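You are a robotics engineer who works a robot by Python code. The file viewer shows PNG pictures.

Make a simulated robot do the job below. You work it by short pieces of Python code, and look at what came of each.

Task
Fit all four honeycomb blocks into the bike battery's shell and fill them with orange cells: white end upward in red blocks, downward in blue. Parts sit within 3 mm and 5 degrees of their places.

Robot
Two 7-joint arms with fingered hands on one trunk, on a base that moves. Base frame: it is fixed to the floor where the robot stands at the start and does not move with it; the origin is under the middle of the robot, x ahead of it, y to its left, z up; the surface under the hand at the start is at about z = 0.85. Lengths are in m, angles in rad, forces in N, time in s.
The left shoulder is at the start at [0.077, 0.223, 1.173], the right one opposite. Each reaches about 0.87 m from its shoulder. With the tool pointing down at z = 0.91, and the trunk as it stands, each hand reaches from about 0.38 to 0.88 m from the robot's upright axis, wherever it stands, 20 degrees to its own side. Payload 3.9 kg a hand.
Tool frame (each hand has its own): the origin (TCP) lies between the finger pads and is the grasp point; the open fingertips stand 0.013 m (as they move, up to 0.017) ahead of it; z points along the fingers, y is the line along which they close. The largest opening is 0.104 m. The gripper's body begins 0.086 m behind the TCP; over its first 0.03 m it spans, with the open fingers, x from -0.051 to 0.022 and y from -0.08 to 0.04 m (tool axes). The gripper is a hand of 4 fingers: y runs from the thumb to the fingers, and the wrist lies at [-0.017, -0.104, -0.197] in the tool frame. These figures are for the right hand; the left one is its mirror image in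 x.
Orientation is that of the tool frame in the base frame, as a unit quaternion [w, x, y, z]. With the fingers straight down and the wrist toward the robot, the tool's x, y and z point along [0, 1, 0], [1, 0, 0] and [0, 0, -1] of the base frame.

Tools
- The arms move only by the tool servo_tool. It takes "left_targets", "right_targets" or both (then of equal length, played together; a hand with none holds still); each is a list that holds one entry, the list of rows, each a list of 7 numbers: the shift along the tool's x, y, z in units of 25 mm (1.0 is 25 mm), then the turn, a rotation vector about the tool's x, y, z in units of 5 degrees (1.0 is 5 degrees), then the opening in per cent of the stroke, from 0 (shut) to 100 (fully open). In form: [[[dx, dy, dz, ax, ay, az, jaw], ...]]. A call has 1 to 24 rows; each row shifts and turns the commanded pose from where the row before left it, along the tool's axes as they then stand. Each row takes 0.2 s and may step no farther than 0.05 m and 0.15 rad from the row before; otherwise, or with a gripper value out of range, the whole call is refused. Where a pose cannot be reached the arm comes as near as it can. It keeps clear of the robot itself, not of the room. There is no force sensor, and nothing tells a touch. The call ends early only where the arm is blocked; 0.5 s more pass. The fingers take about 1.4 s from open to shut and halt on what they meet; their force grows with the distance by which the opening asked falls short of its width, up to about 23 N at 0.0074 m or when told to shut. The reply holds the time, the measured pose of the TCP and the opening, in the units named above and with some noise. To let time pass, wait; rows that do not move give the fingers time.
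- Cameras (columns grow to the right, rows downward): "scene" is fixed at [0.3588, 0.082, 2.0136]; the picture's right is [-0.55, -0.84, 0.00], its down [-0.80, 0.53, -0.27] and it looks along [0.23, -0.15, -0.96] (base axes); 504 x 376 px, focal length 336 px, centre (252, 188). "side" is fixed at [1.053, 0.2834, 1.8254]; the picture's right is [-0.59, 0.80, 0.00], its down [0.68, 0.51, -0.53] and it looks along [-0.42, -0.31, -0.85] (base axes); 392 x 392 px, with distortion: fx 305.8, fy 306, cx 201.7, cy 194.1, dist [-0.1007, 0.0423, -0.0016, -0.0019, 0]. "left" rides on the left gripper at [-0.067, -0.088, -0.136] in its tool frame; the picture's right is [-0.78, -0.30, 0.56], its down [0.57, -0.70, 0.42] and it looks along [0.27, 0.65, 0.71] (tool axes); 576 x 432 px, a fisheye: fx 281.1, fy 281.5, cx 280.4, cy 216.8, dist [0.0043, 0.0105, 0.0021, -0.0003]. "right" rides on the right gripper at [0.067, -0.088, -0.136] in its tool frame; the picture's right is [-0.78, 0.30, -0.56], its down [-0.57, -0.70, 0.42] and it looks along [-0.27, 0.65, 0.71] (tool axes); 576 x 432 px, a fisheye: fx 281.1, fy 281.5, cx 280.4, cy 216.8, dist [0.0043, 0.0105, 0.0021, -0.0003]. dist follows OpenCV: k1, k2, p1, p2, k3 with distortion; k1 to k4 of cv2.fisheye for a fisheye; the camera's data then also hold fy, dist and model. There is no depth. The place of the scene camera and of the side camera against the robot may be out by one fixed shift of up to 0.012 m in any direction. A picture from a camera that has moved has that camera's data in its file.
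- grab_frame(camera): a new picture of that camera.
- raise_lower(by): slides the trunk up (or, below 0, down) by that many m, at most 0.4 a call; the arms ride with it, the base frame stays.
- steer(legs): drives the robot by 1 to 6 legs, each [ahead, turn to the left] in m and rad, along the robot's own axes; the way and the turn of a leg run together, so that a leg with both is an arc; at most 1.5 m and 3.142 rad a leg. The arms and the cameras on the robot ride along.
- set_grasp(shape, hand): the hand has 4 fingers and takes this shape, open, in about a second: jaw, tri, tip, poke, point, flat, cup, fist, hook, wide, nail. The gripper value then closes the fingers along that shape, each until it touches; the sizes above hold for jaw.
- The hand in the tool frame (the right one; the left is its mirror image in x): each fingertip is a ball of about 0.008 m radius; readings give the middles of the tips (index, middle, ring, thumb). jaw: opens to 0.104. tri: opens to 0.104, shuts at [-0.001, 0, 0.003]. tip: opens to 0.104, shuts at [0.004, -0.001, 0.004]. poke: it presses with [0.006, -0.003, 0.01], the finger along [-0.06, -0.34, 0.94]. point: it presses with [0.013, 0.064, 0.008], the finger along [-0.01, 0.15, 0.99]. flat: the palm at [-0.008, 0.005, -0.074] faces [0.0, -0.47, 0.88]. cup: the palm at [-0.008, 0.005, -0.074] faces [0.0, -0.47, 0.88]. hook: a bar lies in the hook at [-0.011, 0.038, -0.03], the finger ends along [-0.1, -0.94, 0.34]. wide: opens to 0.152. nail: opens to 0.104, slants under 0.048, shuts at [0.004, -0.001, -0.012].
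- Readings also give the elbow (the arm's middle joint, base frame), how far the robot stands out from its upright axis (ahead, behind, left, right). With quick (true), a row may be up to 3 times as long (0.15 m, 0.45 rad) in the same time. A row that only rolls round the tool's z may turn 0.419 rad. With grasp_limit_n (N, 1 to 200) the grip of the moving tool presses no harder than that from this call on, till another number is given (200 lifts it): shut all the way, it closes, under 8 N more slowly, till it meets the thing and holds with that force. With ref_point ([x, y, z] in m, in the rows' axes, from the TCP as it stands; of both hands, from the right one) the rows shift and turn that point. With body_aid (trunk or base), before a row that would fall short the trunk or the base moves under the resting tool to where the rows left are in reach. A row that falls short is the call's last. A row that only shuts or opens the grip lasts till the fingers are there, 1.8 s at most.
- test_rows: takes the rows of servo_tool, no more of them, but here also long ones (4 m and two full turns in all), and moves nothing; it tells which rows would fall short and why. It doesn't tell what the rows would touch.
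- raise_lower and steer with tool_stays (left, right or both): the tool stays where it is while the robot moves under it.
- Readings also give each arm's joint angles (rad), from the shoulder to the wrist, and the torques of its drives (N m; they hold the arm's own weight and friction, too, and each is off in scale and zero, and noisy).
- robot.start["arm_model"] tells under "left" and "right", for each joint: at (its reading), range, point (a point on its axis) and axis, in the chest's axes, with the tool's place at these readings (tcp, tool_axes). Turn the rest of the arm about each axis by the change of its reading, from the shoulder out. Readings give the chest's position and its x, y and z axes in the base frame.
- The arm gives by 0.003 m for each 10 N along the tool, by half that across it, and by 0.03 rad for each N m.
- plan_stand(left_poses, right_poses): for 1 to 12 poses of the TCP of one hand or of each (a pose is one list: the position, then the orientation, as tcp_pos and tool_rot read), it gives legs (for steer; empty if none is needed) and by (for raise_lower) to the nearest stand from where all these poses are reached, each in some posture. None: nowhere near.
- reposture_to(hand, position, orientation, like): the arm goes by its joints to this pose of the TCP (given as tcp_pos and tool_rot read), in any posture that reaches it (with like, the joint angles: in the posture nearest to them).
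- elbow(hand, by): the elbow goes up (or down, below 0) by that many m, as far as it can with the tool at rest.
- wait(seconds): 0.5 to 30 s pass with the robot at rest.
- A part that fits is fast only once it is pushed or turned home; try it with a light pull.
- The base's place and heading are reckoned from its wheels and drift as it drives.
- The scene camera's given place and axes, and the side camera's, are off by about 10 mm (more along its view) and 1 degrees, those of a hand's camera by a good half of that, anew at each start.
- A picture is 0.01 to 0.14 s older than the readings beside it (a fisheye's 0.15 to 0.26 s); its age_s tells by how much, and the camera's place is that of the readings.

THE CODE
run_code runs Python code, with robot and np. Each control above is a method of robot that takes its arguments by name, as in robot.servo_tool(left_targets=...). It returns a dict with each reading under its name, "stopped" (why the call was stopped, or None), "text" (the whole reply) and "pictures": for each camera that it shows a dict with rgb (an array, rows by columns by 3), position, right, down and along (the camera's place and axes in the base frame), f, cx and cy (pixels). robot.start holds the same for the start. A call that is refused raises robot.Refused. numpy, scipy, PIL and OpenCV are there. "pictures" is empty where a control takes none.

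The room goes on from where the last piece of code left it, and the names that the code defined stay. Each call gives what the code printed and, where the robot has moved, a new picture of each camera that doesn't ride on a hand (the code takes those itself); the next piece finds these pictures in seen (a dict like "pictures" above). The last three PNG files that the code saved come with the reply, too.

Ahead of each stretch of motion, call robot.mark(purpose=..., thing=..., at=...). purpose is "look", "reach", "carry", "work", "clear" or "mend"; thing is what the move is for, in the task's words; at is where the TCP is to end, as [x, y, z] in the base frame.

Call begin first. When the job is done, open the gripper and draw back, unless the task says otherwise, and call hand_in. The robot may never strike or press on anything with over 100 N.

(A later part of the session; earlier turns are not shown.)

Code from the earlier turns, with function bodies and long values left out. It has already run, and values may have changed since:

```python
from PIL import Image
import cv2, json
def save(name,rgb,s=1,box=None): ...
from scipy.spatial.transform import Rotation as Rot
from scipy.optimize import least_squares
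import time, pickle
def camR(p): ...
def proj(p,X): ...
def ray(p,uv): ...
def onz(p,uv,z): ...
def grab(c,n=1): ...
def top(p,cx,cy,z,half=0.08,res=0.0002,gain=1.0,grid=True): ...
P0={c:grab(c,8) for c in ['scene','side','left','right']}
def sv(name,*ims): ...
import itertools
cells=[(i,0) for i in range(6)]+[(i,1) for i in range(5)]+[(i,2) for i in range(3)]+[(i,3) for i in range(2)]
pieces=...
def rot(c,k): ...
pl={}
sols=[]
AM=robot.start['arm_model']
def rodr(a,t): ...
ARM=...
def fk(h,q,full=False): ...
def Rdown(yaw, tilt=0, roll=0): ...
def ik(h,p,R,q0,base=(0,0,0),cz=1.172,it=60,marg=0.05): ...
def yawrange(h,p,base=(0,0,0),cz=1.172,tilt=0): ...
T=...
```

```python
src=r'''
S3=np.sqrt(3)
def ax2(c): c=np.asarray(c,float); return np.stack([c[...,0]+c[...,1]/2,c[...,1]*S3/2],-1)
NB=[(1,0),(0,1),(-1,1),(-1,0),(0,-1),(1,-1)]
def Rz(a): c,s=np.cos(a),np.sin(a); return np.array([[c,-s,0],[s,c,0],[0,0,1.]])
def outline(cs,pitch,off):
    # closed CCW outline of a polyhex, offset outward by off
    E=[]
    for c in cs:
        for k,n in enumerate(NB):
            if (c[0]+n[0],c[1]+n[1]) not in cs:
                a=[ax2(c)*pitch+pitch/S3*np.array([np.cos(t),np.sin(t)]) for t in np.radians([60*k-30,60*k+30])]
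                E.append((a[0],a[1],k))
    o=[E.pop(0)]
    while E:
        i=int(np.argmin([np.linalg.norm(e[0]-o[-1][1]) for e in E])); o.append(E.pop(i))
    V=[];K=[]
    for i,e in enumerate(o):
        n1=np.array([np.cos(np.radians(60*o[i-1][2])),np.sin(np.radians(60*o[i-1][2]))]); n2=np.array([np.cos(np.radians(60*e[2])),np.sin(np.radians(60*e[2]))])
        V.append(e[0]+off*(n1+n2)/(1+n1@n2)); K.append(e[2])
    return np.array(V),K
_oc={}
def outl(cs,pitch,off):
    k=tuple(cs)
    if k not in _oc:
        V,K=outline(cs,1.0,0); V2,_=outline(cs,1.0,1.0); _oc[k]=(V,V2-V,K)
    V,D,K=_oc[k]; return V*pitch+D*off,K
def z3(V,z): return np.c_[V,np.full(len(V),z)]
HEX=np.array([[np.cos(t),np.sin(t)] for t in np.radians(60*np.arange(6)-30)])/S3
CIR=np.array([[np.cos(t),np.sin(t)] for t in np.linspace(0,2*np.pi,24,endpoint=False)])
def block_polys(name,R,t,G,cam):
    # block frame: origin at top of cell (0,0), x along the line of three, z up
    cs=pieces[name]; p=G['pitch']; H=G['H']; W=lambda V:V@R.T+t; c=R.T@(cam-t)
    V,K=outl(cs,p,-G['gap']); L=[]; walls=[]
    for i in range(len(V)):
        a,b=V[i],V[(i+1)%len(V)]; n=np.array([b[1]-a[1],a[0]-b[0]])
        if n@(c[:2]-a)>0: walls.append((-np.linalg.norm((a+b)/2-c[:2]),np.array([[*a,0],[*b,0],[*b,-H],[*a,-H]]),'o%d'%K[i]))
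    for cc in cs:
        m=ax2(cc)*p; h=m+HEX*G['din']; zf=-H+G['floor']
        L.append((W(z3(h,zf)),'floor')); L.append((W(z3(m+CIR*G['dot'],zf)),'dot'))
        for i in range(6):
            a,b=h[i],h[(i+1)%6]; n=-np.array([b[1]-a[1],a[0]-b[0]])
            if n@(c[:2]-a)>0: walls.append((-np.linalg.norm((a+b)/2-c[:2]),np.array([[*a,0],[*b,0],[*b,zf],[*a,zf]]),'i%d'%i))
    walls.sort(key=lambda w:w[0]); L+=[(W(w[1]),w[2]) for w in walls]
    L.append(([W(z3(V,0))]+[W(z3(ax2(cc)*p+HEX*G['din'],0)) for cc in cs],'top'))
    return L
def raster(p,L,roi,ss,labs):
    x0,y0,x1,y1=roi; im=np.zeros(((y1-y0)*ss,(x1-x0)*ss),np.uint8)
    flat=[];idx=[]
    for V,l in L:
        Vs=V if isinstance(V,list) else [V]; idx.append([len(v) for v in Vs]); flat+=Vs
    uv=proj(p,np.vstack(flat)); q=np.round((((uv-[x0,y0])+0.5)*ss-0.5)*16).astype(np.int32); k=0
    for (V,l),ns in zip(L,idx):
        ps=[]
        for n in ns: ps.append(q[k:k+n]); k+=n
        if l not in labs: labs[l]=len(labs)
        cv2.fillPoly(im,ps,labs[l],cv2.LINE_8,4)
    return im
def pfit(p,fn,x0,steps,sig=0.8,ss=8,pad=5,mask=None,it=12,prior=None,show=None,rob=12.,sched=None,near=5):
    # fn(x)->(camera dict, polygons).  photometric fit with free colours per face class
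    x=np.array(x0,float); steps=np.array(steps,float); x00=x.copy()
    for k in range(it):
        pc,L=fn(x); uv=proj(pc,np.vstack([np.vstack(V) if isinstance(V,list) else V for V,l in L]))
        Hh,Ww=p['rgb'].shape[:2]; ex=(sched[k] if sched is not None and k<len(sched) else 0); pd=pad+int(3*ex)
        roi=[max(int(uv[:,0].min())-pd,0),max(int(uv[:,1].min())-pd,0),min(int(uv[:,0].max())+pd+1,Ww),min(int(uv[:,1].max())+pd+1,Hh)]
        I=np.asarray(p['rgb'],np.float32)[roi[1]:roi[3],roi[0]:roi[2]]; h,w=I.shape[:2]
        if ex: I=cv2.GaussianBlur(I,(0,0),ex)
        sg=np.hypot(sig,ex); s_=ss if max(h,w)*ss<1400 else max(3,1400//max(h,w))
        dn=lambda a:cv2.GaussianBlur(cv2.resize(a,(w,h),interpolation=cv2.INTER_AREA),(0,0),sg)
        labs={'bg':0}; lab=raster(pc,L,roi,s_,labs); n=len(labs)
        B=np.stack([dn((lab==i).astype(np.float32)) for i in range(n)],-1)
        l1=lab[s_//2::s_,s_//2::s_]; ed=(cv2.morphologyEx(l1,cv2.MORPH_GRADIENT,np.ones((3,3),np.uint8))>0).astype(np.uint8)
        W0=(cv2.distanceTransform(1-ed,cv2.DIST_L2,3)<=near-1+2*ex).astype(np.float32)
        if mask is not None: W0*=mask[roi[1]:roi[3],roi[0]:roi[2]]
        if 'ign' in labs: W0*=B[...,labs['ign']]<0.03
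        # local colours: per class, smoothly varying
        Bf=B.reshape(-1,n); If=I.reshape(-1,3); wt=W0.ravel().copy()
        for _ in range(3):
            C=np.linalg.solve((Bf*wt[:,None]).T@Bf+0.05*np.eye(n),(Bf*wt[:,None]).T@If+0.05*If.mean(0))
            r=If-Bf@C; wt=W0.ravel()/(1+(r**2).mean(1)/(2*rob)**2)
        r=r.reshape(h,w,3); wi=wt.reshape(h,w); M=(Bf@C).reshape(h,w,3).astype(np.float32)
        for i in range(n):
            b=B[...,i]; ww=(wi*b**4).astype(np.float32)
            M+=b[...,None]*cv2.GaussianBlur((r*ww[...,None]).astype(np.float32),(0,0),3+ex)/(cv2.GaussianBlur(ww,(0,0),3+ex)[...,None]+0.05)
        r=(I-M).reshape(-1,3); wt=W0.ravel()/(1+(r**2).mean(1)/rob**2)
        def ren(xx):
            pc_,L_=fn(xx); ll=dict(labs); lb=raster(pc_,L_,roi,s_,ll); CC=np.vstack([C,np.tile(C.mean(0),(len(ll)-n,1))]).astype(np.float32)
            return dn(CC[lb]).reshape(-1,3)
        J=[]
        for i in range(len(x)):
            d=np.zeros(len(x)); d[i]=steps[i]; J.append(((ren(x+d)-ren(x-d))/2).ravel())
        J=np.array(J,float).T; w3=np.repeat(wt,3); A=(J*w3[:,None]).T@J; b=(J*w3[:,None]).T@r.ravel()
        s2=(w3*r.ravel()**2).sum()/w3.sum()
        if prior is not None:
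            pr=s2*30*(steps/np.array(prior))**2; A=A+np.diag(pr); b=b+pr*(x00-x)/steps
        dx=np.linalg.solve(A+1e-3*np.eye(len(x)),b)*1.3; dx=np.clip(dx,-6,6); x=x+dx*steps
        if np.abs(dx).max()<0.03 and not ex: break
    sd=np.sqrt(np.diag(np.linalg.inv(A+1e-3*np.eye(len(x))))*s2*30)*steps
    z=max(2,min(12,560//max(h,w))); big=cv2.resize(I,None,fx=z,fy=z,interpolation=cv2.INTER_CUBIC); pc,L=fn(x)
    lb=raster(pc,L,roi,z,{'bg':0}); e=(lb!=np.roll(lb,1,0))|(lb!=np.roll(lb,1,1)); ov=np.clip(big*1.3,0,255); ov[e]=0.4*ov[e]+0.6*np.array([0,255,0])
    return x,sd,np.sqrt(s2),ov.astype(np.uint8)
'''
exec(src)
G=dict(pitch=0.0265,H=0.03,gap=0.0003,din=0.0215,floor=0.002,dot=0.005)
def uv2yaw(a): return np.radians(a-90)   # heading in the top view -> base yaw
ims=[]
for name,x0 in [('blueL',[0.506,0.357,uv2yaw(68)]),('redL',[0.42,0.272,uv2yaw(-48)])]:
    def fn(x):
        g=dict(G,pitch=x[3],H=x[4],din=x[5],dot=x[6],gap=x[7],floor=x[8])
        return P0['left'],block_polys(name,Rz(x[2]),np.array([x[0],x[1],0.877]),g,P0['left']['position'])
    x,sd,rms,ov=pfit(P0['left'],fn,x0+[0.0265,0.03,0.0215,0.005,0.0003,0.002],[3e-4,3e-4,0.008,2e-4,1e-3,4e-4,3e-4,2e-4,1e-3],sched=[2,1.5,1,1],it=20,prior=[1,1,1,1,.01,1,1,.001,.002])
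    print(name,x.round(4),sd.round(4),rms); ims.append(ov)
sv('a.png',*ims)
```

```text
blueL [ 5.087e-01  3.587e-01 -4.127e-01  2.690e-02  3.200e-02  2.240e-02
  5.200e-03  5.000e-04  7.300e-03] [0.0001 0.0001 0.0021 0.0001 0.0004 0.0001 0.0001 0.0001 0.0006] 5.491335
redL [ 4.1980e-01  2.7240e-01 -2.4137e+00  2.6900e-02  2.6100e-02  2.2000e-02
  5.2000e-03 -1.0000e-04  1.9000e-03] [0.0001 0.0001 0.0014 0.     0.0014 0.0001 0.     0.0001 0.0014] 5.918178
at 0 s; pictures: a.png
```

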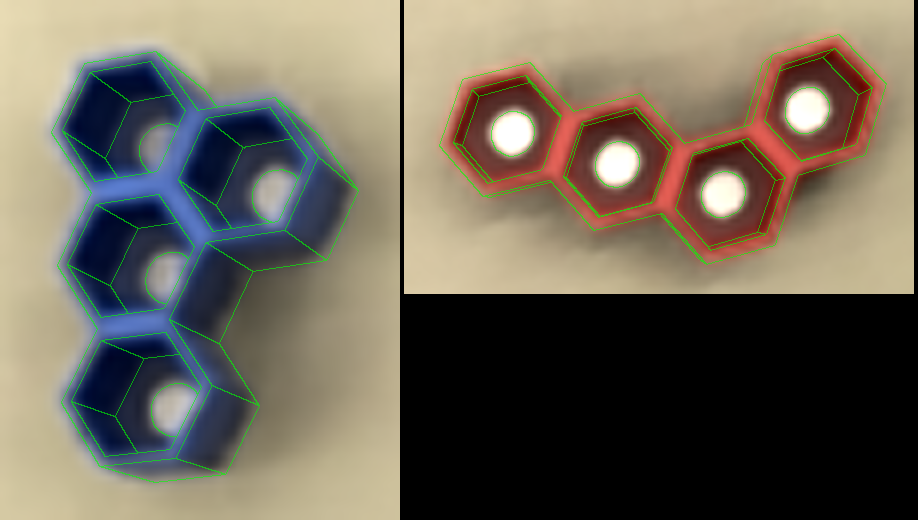

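```python
np.set_printoptions(suppress=True,linewidth=160,precision=5)
G=dict(pitch=0.0269,H=0.032,gap=0.0003,din=0.022,floor=0.007,dot=0.0052)
def shell_polys(R,t,g,cam):
    # frame: origin at rim level above cell (0,0), x along the row of six
    W=lambda V:V@R.T+t; c=R.T@(cam-t)
    V,K=outl(cells,g['pitch'],g['off']); Vo,_=outl(cells,g['pitch'],g['off']+0.0055); Vi,_=outl(cells,g['pitch'],0.03)
    cen=V.mean(0); big=cen+CIR*0.125
    L=[(W(z3(V,-g['depth'])),'floor')]; walls=[]
    for i in range(len(V)):
        a,b=V[i],V[(i+1)%len(V)]; n=-np.array([b[1]-a[1],a[0]-b[0]])
        if n@(c[:2]-a)>0: walls.append((-np.linalg.norm((a+b)/2-c[:2]),np.array([[*a,0],[*b,0],[*b,-g['depth']],[*a,-g['depth']]]),'w%d'%K[i]))
    walls.sort(key=lambda w:w[0]); L+=[(W(w[1]),w[2]) for w in walls]
    L.append(([W(z3(Vo,0)),W(z3(V,0))],'rim'))
    Vb,_=outl(cells,g['pitch'],g['off']+0.0075)
    return L,W(z3(Vo,0)),W(z3(V,0))
def polymask(p,V):
    m=np.zeros(p['rgb'].shape[:2],np.uint8); cv2.fillPoly(m,[np.round(proj(p,V)*16).astype(np.int32)],1,8,4); return m.astype(np.float32)
def shell_L(R,t,g,cam):
    L,Vo,V=shell_polys(R,t,g,cam); Vb,_=outl(cells,g['pitch'],g['off']+0.012)
    L[-1]=([z3(Vb,0)@R.T+t,V],'rim'); return L
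p=P0['right']; x0=[0.402,-0.081,uv2yaw(-4.5),0.0269,0.001,0.012]
for rep in range(2):
    Vo=shell_polys(Rz(x0[2]),np.array([x0[0],x0[1],0.865]),dict(pitch=x0[3],off=x0[4],depth=x0[5]),p['position'])[1]
    fn=lambda x:(p,shell_L(Rz(x[2]),np.array([x[0],x[1],0.865]),dict(pitch=x[3],off=x[4],depth=x[5]),p['position']))
    x0,sd,rms,ov=pfit(p,fn,x0,[3e-4,3e-4,0.004,1e-4,3e-4,1e-3],mask=polymask(p,Vo),sched=[1.5,1,1] if rep==0 else None,it=15,pad=1,rob=6)
    print(x0,sd,rms)
ims=[ov]; F0={('right','shell'):x0}
for cam in ('scene','side'):
  p=P0[cam]
  for name,x0 in [('blueL',[0.511,0.346,-0.41]),('redL',[0.425,0.26,-2.41]),('blueR',[0.885 if cam=='scene' else 0.875,-0.464,uv2yaw(-71)]),('redR',[0.639 if cam=='scene' else 0.626,-0.65,uv2yaw(162)])]:
    fn=lambda x:(p,block_polys(name,Rz(x[2]),np.array([x[0],x[1],0.877]),G,p['position']))
    x,sd,rms,ov=pfit(p,fn,x0,[6e-4,6e-4,0.015],sched=[2,1.5,1,1],it=20,ss=12)
    print(cam,name,x,np.degrees(x[2]),sd,rms); F0[cam,name]=x; ims.append(ov)
sv('a.png',ims[0]); sv('b.png',*ims[1:5]); sv('c.png',*ims[5:])
```

```text
[ 0.40137 -0.08152 -1.65638  0.02762 -0.00009  0.0121 ] [0.00007 0.00008 0.00064 0.00003 0.00006 0.00016] 2.969621
[ 0.40135 -0.08145 -1.65647  0.02767 -0.00015  0.01254] [0.00006 0.00007 0.00065 0.00003 0.00006 0.00016] 2.8987093
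scene blueL [ 0.51558  0.34679 -0.40324] -23.103969683760948 [0.00019 0.0002  0.00627] 6.6946983
scene redL [ 0.42652  0.26014 -2.41316] -138.2640687837472 [0.00023 0.00021 0.00581] 7.1477003
scene blueR [ 0.88357 -0.46771 -2.82968] -162.12868514846403 [0.00026 0.00039 0.00781] 5.6634974
scene redR [ 0.63774 -0.64854  1.25943] 72.15989951598876 [0.00035 0.00031 0.00964] 5.906021
side blueL [ 0.51428  0.3502  -0.41852] -23.979427504757048 [0.00024 0.00022 0.00695] 5.7231145
side redL [ 0.42553  0.26343 -2.40968] -138.06434277417716 [0.00031 0.00024 0.00744] 5.9044104
side blueR [ 0.87363 -0.46619 -2.83343] -162.3435297907303 [0.00022 0.00034 0.00787] 5.198172
side redR [ 0.62721 -0.64747  1.24202] 71.16263631095467 [0.00041 0.00039 0.01117] 5.2308292
at 0 s; pictures: a.png, b.png, c.png
```

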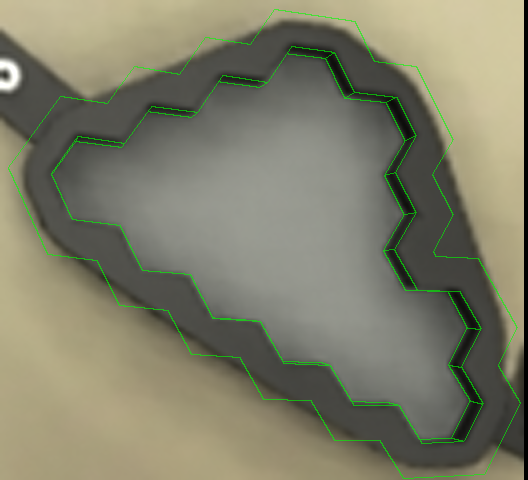

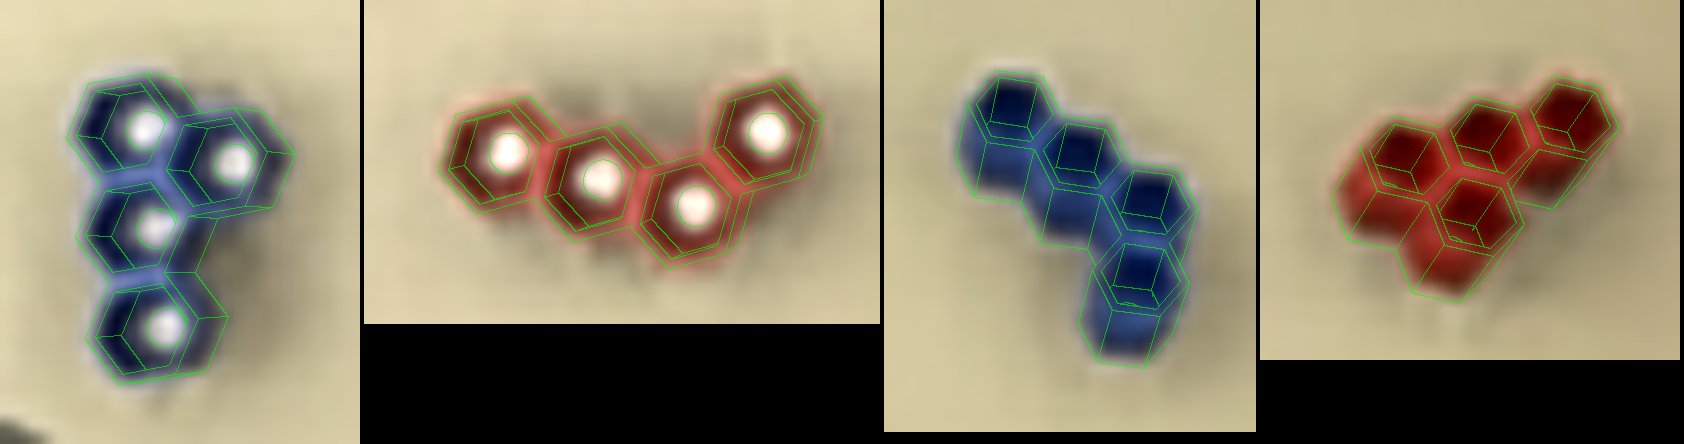

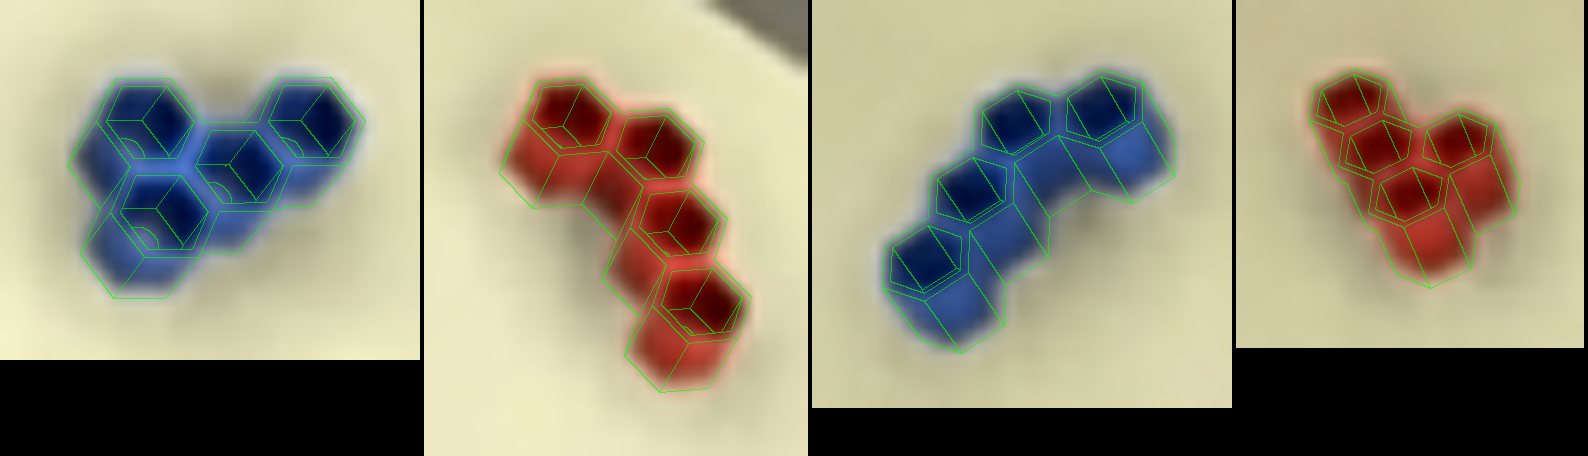

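```python
sv('a.png',*[top(P0[c],0.81,0.30,0.92,0.1,0.00025,1.1) for c in ('scene','side')])
sv('b.png',*[top(P0[c],0.81,0.30,0.92,0.1,0.00025,1.1) for c in ('left','right')])
save('c.png',P0['right']['rgb'],9,(60,0,170,90))
```

```text
at 0 s; pictures: a.png, b.png, c.png
```

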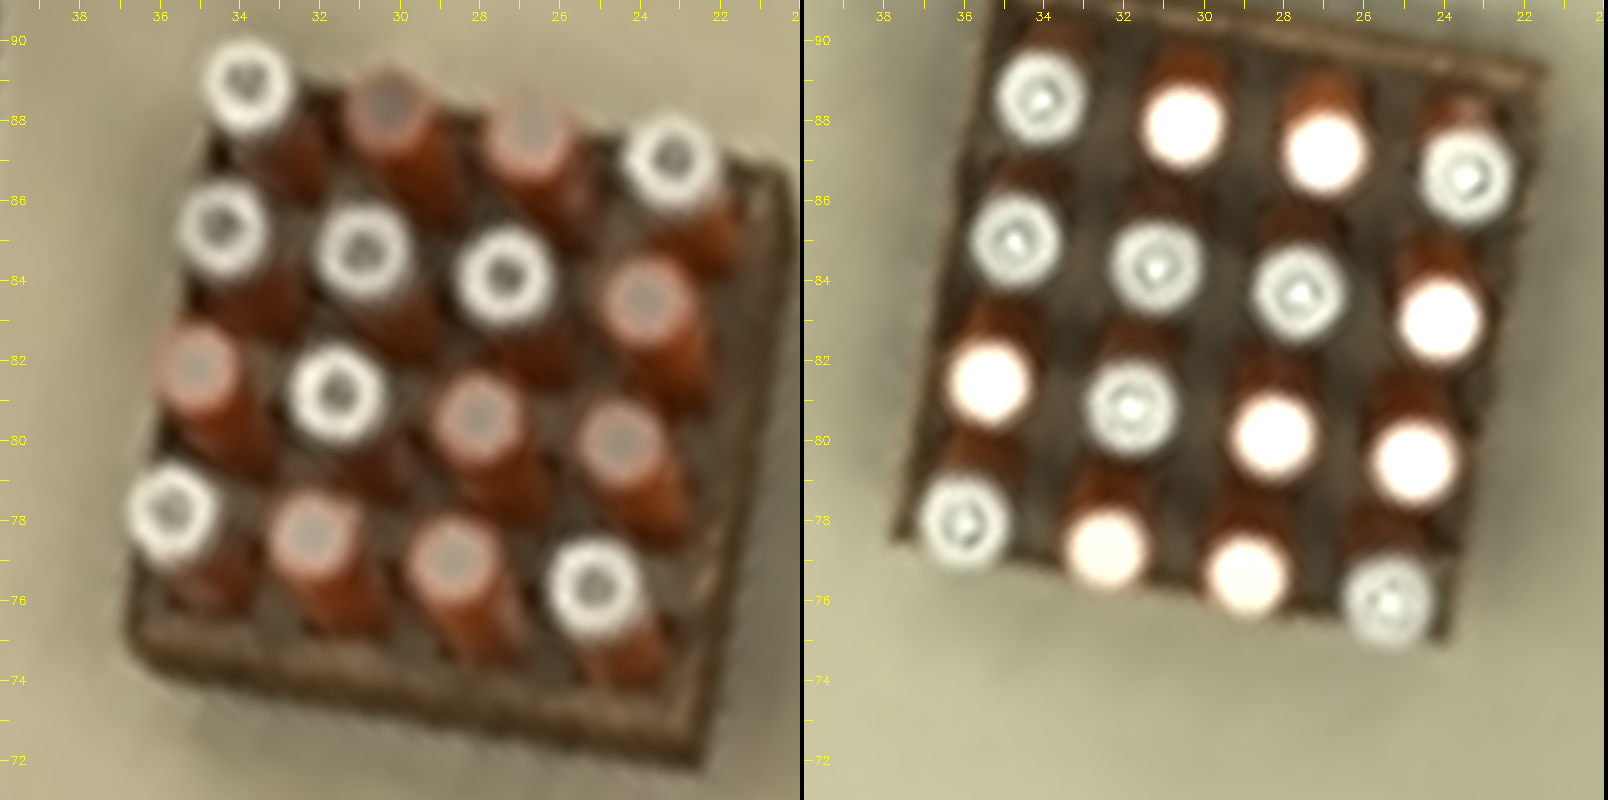

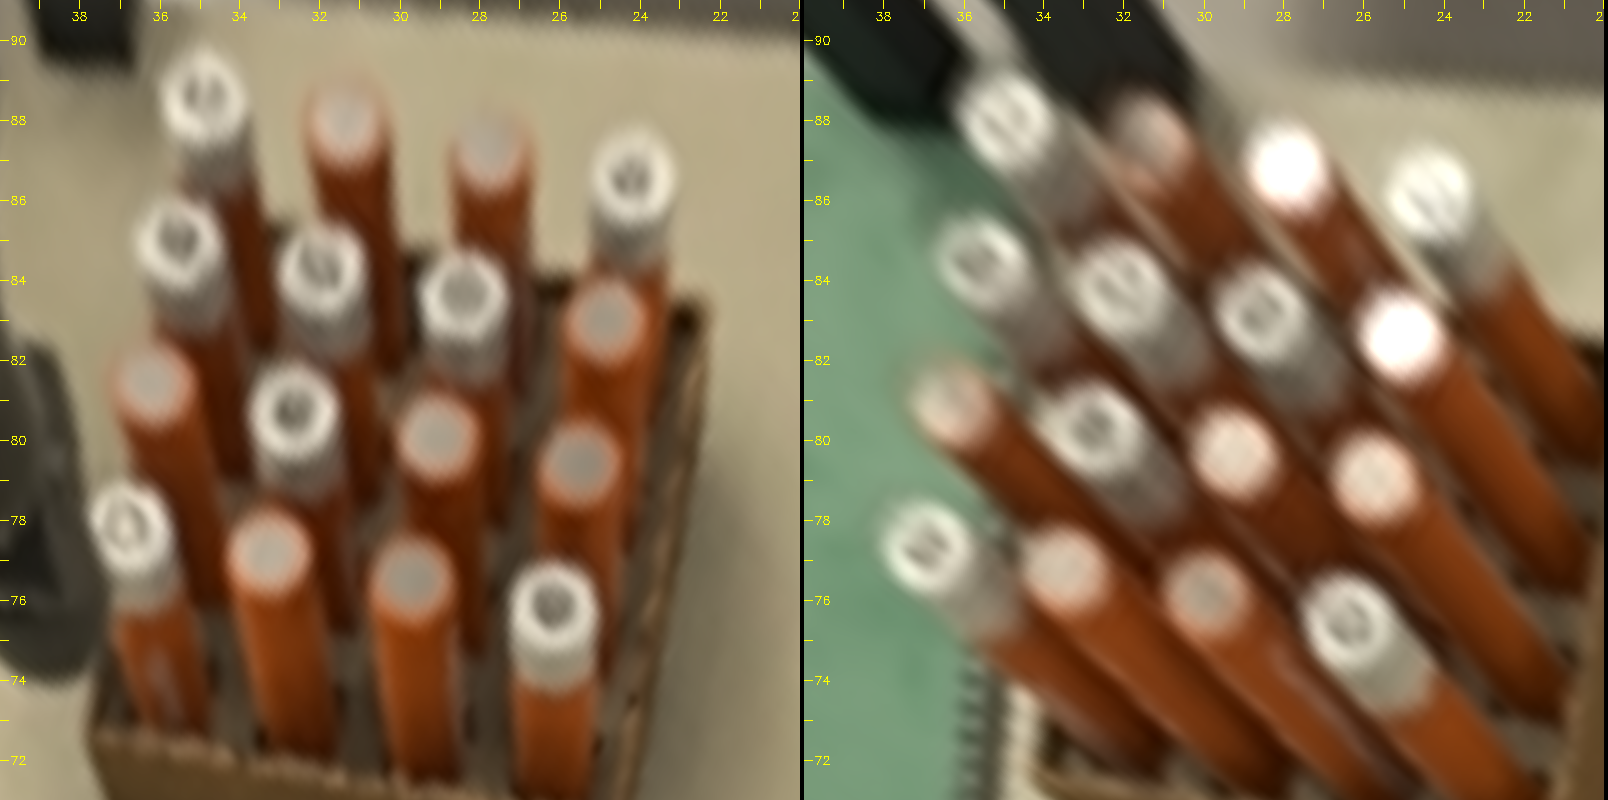

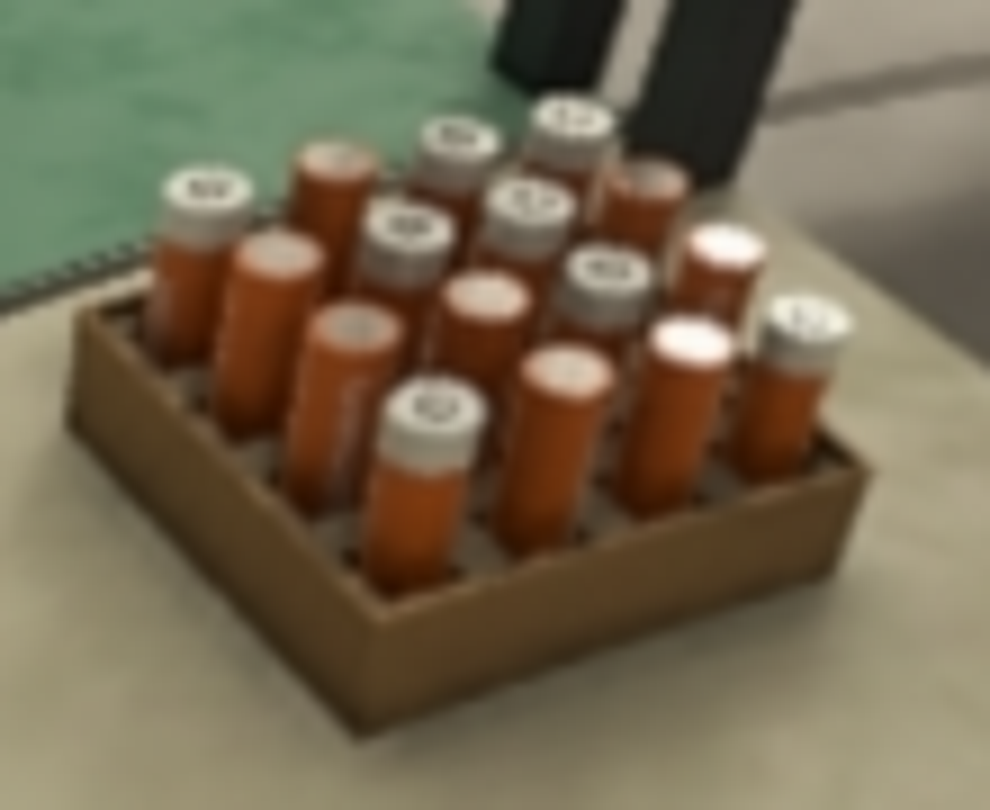

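```python
rs=[robot.grab_frame(camera='left') for i in range(6)]
print(rs[0].keys()); print(rs[0]['text'][:600])
for r in rs:
    p=r['pictures']['left']; print(r.get('t'),r.get('left_tcp_pos'),r.get('left_tool_rot'),p['position'],p['along'],p['age_s'],p['rgb'][200,300])
t0=time.time(); r=robot.grab_frame(camera='left'); print(time.time()-t0)
r=robot.test_rows(left_targets=[[[0,0,0,0,0,0,100]]]); print(r.keys()); print(r['text'])
r=robot.plan_stand(right_poses=[[0.85,-0.47,0.87,0,0.707,0.707,0]]); print(r)
```

```text
dict_keys(['stopped', 'text', 'taken', 'pictures'])
taken
None None None [0.3927 0.2595 1.2816] [ 0.6479  0.2663 -0.7136] 0.182 [69 44 26]
None None None [0.3927 0.2595 1.2816] [ 0.6479  0.2663 -0.7136] 0.182 [73 49 29]
None None None [0.3927 0.2595 1.2816] [ 0.6479  0.2663 -0.7136] 0.182 [83 56 34]
None None None [0.3927 0.2595 1.2816] [ 0.6479  0.2663 -0.7136] 0.182 [71 47 28]
None None None [0.3927 0.2595 1.2816] [ 0.6479  0.2663 -0.7136] 0.182 [77 51 30]
None None None [0.3927 0.2595 1.2816] [ 0.6479  0.2663 -0.7136] 0.182 [73 48 28]
0.5219509601593018
dict_keys(['stopped', 'text', 'every row is in reach', 'left fingertips at the last pose, as now bent (base frame)', 'pictures'])
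every row is in reach
left fingertips at the last pose, as now bent (base frame): [[0.54, 0.314, 1.143], [0.541, 0.337, 1.142], [0.541, 0.361, 1.146], [0.421, 0.326, 1.145]]
{'stopped': None, 'text': 'legs: [[0.0, -0.321], [0.2372, 0.0], [0.0, 0.321]]\nby: 0.0', 'legs': [[0.0, -0.321], [0.2372, 0.0], [0.0, 0.321]], 'by': 0.0, 'pictures': {}}
at 0 s; pictures: scene, side
```

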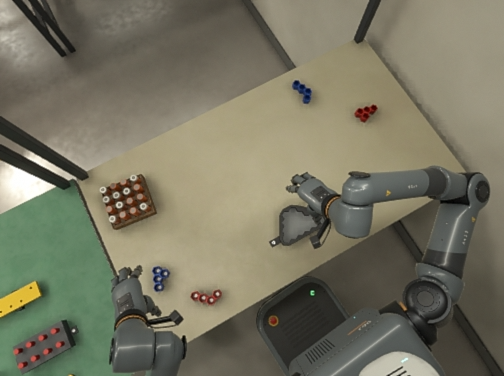

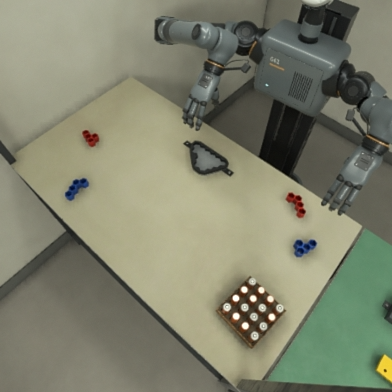

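```python
src2=r'''
def orth(M): u,s,v=np.linalg.svd(M); return u@v
def toolpose(h,p):
    Rc=orth(camR(p).T); R=Rc@MOUNT[h][1].T; return p['position']-R@MOUNT[h][0],R
def corr(p,cam,c=None):
    # camera dict with the calibration applied (shift and turn in the camera's own axes)
    c=CAL[cam] if c is None else c
    Rc=orth(camR(p).T); q=dict(p); q['position']=p['position']+Rc@c[:3]; R2=Rc@Rot.from_rotvec(c[3:6]).as_matrix()
    q['right'],q['down'],q['along']=R2.T; return q
def blockpts(name,pitch): return z3(ax2(pieces[name])*pitch,0)
def shellpts(pitch): return z3(ax2([(0,0),(5,0),(4,1),(1,3),(0,3),(2,0),(1,1)])*pitch,0)
'''
exec(src2)
MOUNT={}
for h in ('left','right'):
    R=ARM[h]['R']; t=ARM[h]['tcp']+np.array([0,0,1.1721]); MOUNT[h]=(R.T@(P0[h]['position']-t),R.T@orth(camR(P0[h]).T)); print(h,MOUNT[h])
def tv2xy(px,py,cx=0.81,cy=0.30,res=0.00025,n=800): return [cx-(py+0.5-n/2)*res,cy-(px+0.5-n/2)*res,0.92]
clk={'scene':{(0,0):(172,511),(0,3):(594,587),(3,0):(247,85),(3,3):(671,160),(1,1):(337,393),(2,2):(506,276),(2,0):(222,227),(2,1):(364,251)},
'side':{(0,0):(965,523),(0,3):(1390,600),(3,0):(1041,98),(3,3):(1466,176),(1,1):(1132,407),(2,2):(1299,292),(2,0):(1016,241),(2,1):(1157,267)},
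'left':{(0,0):(129,526),(0,3):(553,606),(3,0):(204,96),(3,3):(633,176),(1,1):(294,411),(2,2):(464,294),(2,0):(179,240),(2,1):(322,268)},
'right':{(0,0):(926,547),(0,3):(1349,621),(3,0):(1005,121),(3,3):(1429,193),(1,1):(1094,428),(2,2):(1261,313),(2,0):(982,262),(2,1):(1122,287)}}
OBS=[]  # (cam, picture, object, local points in pitch units, pixels, sigma)
def nopic(p): return {k:v for k,v in p.items() if k!='rgb'}
for c,d in clk.items():
    X=np.array([tv2xy(v[0]-(804 if c in('side','right') else 0),v[1]) for v in d.values()])
    OBS.append((c,nopic(P0[c]),'crate',np.array([[k[0],-k[1],0] for k in d],float),proj(P0[c],X),0.3))
F0['left','blueL']=np.array([0.5087,0.3587,-0.4127]);F0['left','redL']=np.array([0.4198,0.2724,-2.4137])
for (c,n),x in F0.items():
    if n=='shell': U=shellpts(1.);X=U*x[3]@Rz(x[2]).T+[x[0],x[1],0.865]
    else: U=blockpts(n,1.);X=U*0.0269@Rz(x[2]).T+[x[0],x[1],0.877]
    OBS.append((c,nopic(P0[c]),n,U,proj(P0[c],X),0.15))
for c,x0 in (('side',[0.41,-0.09,-1.656]),):
    p=P0[c]; g=dict(pitch=0.0272,off=0.0003,depth=0.0125)
    Vo=shell_polys(Rz(x0[2]),np.array([x0[0],x0[1],0.865]),g,p['position'])[1]
    fn=lambda x:(p,shell_L(Rz(x[2]),np.array([x[0],x[1],0.865]),dict(g,pitch=x[3]),p['position']))
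    x,sd,rms,ov=pfit(p,fn,x0+[0.0272],[5e-4,5e-4,0.008,2e-4],mask=polymask(p,Vo),sched=[1.5,1,1],it=15,pad=1,rob=6); print(x,sd); sv('a.png',ov)
    OBS.append((c,nopic(p),'shell',shellpts(1.),proj(p,shellpts(x[3])@Rz(x[2]).T+[x[0],x[1],0.865]),0.25))
PAR=dict(left=np.zeros(6),right=np.zeros(6),scene=np.zeros(6),side=np.zeros(6),g=np.array([0.85,0.027,0.036,0.016,0.074]),
 blueL=np.array([0.51,0.35,-0.41]),redL=np.array([0.42,0.265,-2.41]),blueR=np.array([0.88,-0.467,-2.83]),redR=np.array([0.63,-0.648,1.25]),shell=np.array([0.405,-0.085,-1.656]),crate=np.array([0.78,0.36,-0.18]))
def objpts(P,o,U):
    zt,pi,cp,hs,hc=P['g']; x=P[o]
    if o.startswith('crate'): return U*cp@Rz(x[2]).T+[x[0],x[1],zt+hc]
    if o.startswith('shell'): return U*pi@Rz(x[2]).T+[x[0],x[1],zt+hs]
    return U*pi@Rz(x[2]).T+[x[0],x[1],zt+G['H']]
EXTRA=[]
def bundle(verbose=True):
    global CAL
    ks=list(PAR); sz=np.cumsum([0]+[len(PAR[k]) for k in ks]); un=lambda v:{k:v[sz[i]:sz[i+1]] for i,k in enumerate(ks)}
    def res(v,det=False):
        P=un(v); r=[]
        for c,p,o,U,uv,s in OBS: r.append(((proj(corr(p,c,P[c]),objpts(P,o,U))-uv)/s).ravel())
        if det: return r
        for c in('left','right'): r.append(P[c]/([0.004]*3+[0.007]*3))
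        for c in('scene','side'): r.append(P[c]/([0.01]*3+[0.012]*3))
        r.append((P['g']-[0.85,0.027,0.036,0.016,0.074])/[0.01,0.001,0.001,0.003,0.003])
        for f in EXTRA: r.append(f(P))
        return np.concatenate(r)
    s=least_squares(res,np.concatenate([PAR[k] for k in ks]),x_scale=0.001,loss='soft_l1',f_scale=2); sd=un(np.sqrt(np.diag(np.linalg.pinv(s.jac.T@s.jac))))
    PAR.update(un(s.x)); CAL={c:PAR[c] for c in('left','right','scene','side')}
    if verbose:
        for k in ks: print(k,PAR[k],'+-',sd[k])
        print([(o[0][0:2],o[2],round(float(np.sqrt((r**2).mean())*o[5]),2)) for o,r in zip(OBS,res(s.x,True))])
bundle()
```

```text
left (array([-0.06679, -0.0882 , -0.13561]), array([[-0.77539,  0.57265,  0.26616],
       [-0.29596, -0.70188,  0.64789],
       [ 0.55783,  0.4236 ,  0.71372]]))
right (array([ 0.066  , -0.08755, -0.13603]), array([[-0.77467, -0.57348, -0.26648],
       [ 0.29608, -0.70129,  0.64848],
       [-0.55877,  0.42346,  0.71307]]))
[ 0.40815 -0.09348 -1.65447  0.02706] [0.00034 0.00033 0.00406 0.00008]
left [-0.0027  -0.00084 -0.00239 -0.00717  0.00407  0.00456] +- [0.00309 0.00303 0.00289 0.00392 0.00424 0.00424]
right [-0.00062  0.00099  0.00375  0.006   -0.00499  0.0027 ] +- [0.00294 0.00326 0.00302 0.00388 0.00458 0.00389]
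scene [-0.0004   0.00478 -0.00103 -0.01119 -0.00349  0.00543] +- [0.00427 0.00526 0.00562 0.00385 0.00314 0.0043 ]
side [ 0.0003  -0.00427  0.00164 -0.00259  0.01245 -0.00369] +- [0.00445 0.00431 0.00615 0.00244 0.00276 0.0038 ]
g [0.84798 0.02687 0.03583 0.02387 0.07543] +- [0.00439 0.00021 0.00027 0.00152 0.00096]
blueL [ 0.50488  0.36042 -0.41562] +- [0.00321 0.00354 0.0063 ]
redL [ 0.4159   0.27418 -2.41443] +- [0.00308 0.00323 0.00541]
blueR [ 0.86445 -0.44935 -2.83222] +- [0.00505 0.00559 0.00946]
redR [ 0.62003 -0.62775  1.24798] +- [0.00468 0.00641 0.01108]
shell [ 0.40284 -0.07955 -1.65393] +- [0.00312 0.00323 0.0046 ]
crate [ 0.77101  0.36844 -0.18219] +- [0.00405 0.00384 0.00509]
[('sc', 'crate', 0.08), ('si', 'crate', 0.07), ('le', 'crate', 0.12), ('ri', 'crate', 0.1), ('ri', 'shell', 0.03), ('sc', 'blueL', 0.07), ('sc', 'redL', 0.05), ('sc', 'blueR', 0.07), ('sc', 'redR', 0.07), ('si', 'blueL', 0.04), ('si', 'redL', 0.04), ('si', 'blueR', 0.05), ('si', 'redR', 0.07), ('le', 'blueL', 0.04), ('le', 'redL', 0.04), ('si', 'shell', 0.05)]
at 0 s; pictures: a.png
```

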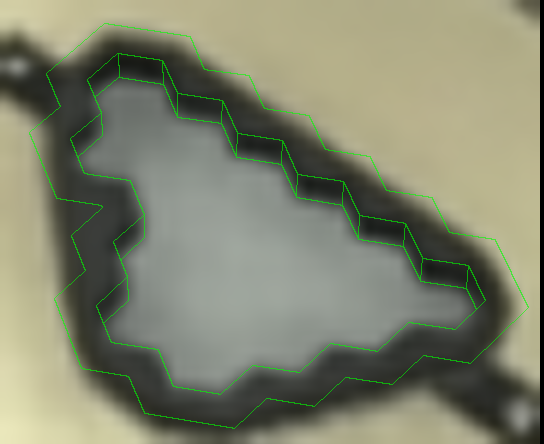

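```python
src3=r'''
def rows_from(p0,R0,poses):
    rows=[]
    for p,R,j in poses:
        rows.append([*(R0.T@(np.array(p)-p0)/0.025),*(Rot.from_matrix(R0.T@R).as_rotvec()/np.radians(5)),float(j)]); p0,R0=np.array(p,float),R
    return [[float(v) for v in r] for r in rows]
def yawof(R): return np.degrees(np.arctan2(R[1,1],R[0,1]))
def probe(h,wps,base=(0,0,0),dz=0,y0=None):
    # wps: (pos,yaw[,tilt]); emulate a shifted base by shifting the targets
    p0,R0=CMD[h]; Rb=Rz(np.radians(base[2])); ps=[]; py=yawof(R0) if y0 is None else y0; pp=p0; idx=[]
    for i,w in enumerate(wps):
        p=Rb.T@(np.array(w[0])-[base[0],base[1],dz])+BASE0; y=w[1]-base[2]; n=max(1,int(np.ceil(abs(y-py)/100)))
        for k in range(1,n+1): ps.append((pp+(p-pp)*k/n,Rdown(py+(y-py)*k/n,w[2] if len(w)>2 else 0),50)); idx.append(i)
        pp,py=p,y
    r=robot.test_rows(**{h+'_targets':[rows_from(p0,R0,ps)]})
    return r['text'].split('\n'+h+' fingertips')[0].replace('\n',' | ')+('' if 'every row' in r['text'] else ' idx %s'%idx)
'''
exec(src3); BASE0=np.zeros(3)
CMD={h:toolpose(h,P0[h]) for h in('left','right')}
t0=time.time()
S=np.array([0.405,-0.15,0.875]); up=np.array([0,0,0.1])
for base in [(0,0,0),(0.12,0,0)]:
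  for y in (-150,-125,-95,-65,0,60,120,175):
    print(base,y,probe('right',[(S+up,y),(S,y)],base))
print(time.time()-t0)
```

```text
(0, 0, 0) -150 every row is in reach
(0, 0, 0) -125 every row is in reach
(0, 0, 0) -95 every row is in reach
(0, 0, 0) -65 every row is in reach
(0, 0, 0) 0 every row is in reach
(0, 0, 0) 60 right hand would fall short: row 1, 2 (row 1: joint 7 at its end (1 is at the shoulder); short by 0.043 m and 0.314 rad; another posture of the arm reaches the last pose; with body_aid the robot looks for a place from which the rows are in reach) idx [0, 1]
(0, 0, 0) 120 right hand would fall short: row 1, 2, 3 (row 1: joint 7 at its end (1 is at the shoulder); short by 0.021 m and 0.314 rad; another posture of the arm reaches the last pose; with body_aid the robot looks for a place from which the rows are in reach) idx [0, 0, 1]
(0, 0, 0) 175 right hand would fall short: row 1, 2, 3 (row 1: joint 7 at its end (1 is at the shoulder); short by 0.038 m and 0.785 rad; another posture of the arm reaches the last pose; with body_aid the robot looks for a place from which the rows are in reach) idx [0, 0, 1]
(0.12, 0, 0) -150 every row is in reach
(0.12, 0, 0) -125 every row is in reach
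(0.12, 0, 0) -95 every row is in reach
(0.12, 0, 0) -65 every row is in reach
(0.12, 0, 0) 0 right hand would fall short: row 1, 2 (row 1: joint 4 at its end (1 is at the shoulder); short by 0.118 m and 0.0 rad; the last pose is in reach with the trunk moved by 0.1 m; with body_aid the robot looks for a place from which the rows are in reach) idx [0, 1]
(0.12, 0, 0) 60 right hand would fall short: row 1, 2 (row 1: joint 4, 7 at its end (1 is at the shoulder); short by 0.057 m and 0.279 rad; another posture of the arm reaches the last pose; with body_aid the robot looks for a place from which the rows are in reach) idx [0, 1]
(0.12, 0, 0) 120 right hand would fall short: row 1, 2, 3 (row 1: joint 7 at its end (1 is at the shoulder); short by 0.027 m and 0.279 rad; another posture of the arm reaches the last pose; with body_aid the robot looks for a place from which the rows are in reach) idx [0, 0, 1]
(0.12, 0, 0) 175 right hand would fall short: row 1, 2, 3 (row 1: joint 7 at its end (1 is at the shoulder); short by 0.053 m and 0.75 rad; another posture of the arm reaches the last pose; with body_aid the robot looks for a place from which the rows are in reach) idx [0, 0, 1]
5.289358377456665
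at 0 s; pictures: scene, side
```

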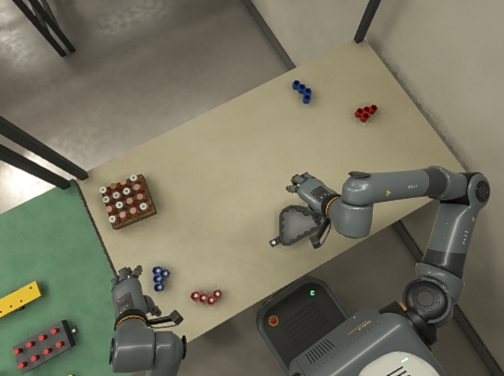

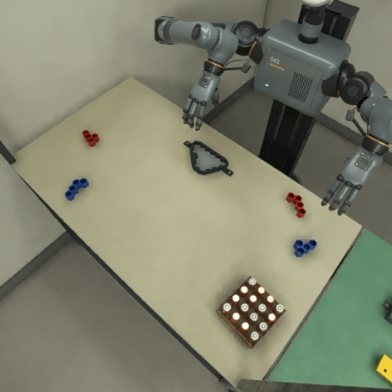

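```python
def short(s): return s[:230]
RR=np.array([0.628,-0.602,0.875]); BR=np.array([0.83,-0.46,0.875]); SR=np.array([0.405,-0.11,0.88]); SB=np.array([0.395,-0.185,0.88])
for base in [(0,0,0),(0.06,0,0),(0.12,0,0),(0.16,0,0)]:
  for y in (-18.5,-48.5):
    print(base,'redR',y,short(probe('right',[(RR+up,y),(RR,y),(RR+up,y),(SR+up,y-166),(SR,y-166)],base)))
  if base[0]>0.1:
   for y in (-12,-42,-72):
    print(base,'blueR',y,short(probe('right',[(BR+up,y),(BR,y),(BR+up,y),(SB+up,y-112.5),(SB,y-112.5)],base)))
```

```text
(0, 0, 0) redR -18.5 right hand would fall short: row 1, 2, 3 (row 1: joint 7 at its end (1 is at the shoulder); short by 0.06 m and 0.035 rad; another posture of the arm reaches the last pose; with body_aid the robot looks for a place from which the 
(0, 0, 0) redR -48.5 every row is in reach
(0.06, 0, 0) redR -18.5 right hand would fall short: row 1, 2, 3 (row 1: joint 7 at its end (1 is at the shoulder); short by 0.047 m and 0.035 rad; another posture of the arm reaches the last pose; with body_aid the robot looks for a place from which the
(0.06, 0, 0) redR -48.5 every row is in reach
(0.12, 0, 0) redR -18.5 right hand would fall short: row 1, 2, 3, 5, 6 (row 1: joint 7 at its end (1 is at the shoulder); short by 0.044 m and 0.035 rad; another posture of the arm reaches the last pose; with body_aid the robot looks for a place from whi
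(0.12, 0, 0) redR -48.5 every row is in reach
(0.12, 0, 0) blueR -12 every row is in reach
(0.12, 0, 0) blueR -42 every row is in reach
(0.12, 0, 0) blueR -72 every row is in reach
(0.16, 0, 0) redR -18.5 right hand would fall short: row 1, 2, 3, 6 (row 1: joint 7 at its end (1 is at the shoulder); short by 0.047 m and 0.035 rad; another posture of the arm reaches the last pose; with body_aid the robot looks for a place from which 
(0.16, 0, 0) redR -48.5 every row is in reach
(0.16, 0, 0) blueR -12 every row is in reach
(0.16, 0, 0) blueR -42 every row is in reach
(0.16, 0, 0) blueR -72 every row is in reach
at 0 s; pictures: scene, side
```

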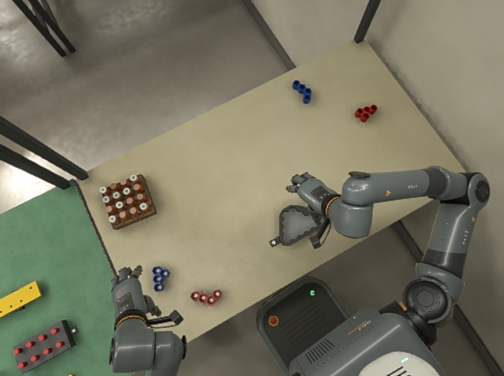

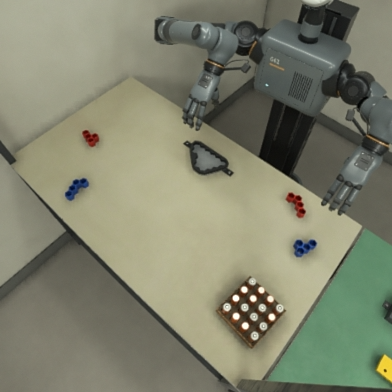

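```python
def planeview(p,O,U,V,hu,hv,res=0.0002,gain=1.5):
    nu,nv=int(2*hu/res),int(2*hv/res); a=(np.arange(nu)-nu/2+.5)*res; b=(np.arange(nv)-nv/2+.5)*res
    X=O+a[None,:,None]*U+b[:,None,None]*V; uv=proj(p,X).astype(np.float32)
    im=np.clip(cv2.remap(np.asarray(p['rgb'],np.float32),uv[...,0],uv[...,1],cv2.INTER_CUBIC)*gain,0,255).astype(np.uint8)
    return im
def handview(h,p,tips,z=4,box=None,gain=1.8):
    t,R=toolpose(h,p); q=corr(p,h); im=np.clip(cv2.resize(np.asarray(p['rgb'],np.float32),None,fx=z,fy=z,interpolation=cv2.INTER_CUBIC)*gain,0,255).astype(np.uint8)
    for f in tips:
        c=t+R@np.array(f); d=c-q['position']; d/=np.linalg.norm(d); a=np.cross(d,[0,0,1.]); a/=np.linalg.norm(a); b=np.cross(d,a)
        uv=(proj(q,c+0.008*(CIR[:,:1]*a+CIR[:,1:]*b))+.5)*z-.5; cv2.polylines(im,[np.round(uv*16).astype(np.int32)],True,(0,255,0),1,cv2.LINE_AA,4)
    if box: im=im[box[1]*z:box[3]*z,box[0]*z:box[2]*z]
    return im
sv('a.png',handview('left',P0['left'],robot.start['left_fingertips'],5,(140,130,360,400)))
sv('b.png',handview('right',P0['right'],robot.start['right_fingertips'],5,(215,130,440,410)))
t,R=toolpose('left',P0['left'])
sv('c.png',planeview(corr(P0['side'],'side'),t+R@[0,-0.02,-0.06],R[:,1],R[:,2],0.15,0.12,0.0005),cv2.resize(np.clip(P0['side']['rgb'][50:140,170:250]*1.4,0,255).astype(np.uint8),None,fx=8,fy=8,interpolation=cv2.INTER_CUBIC))
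```

```text
at 0 s; pictures: a.png, b.png, c.png
```

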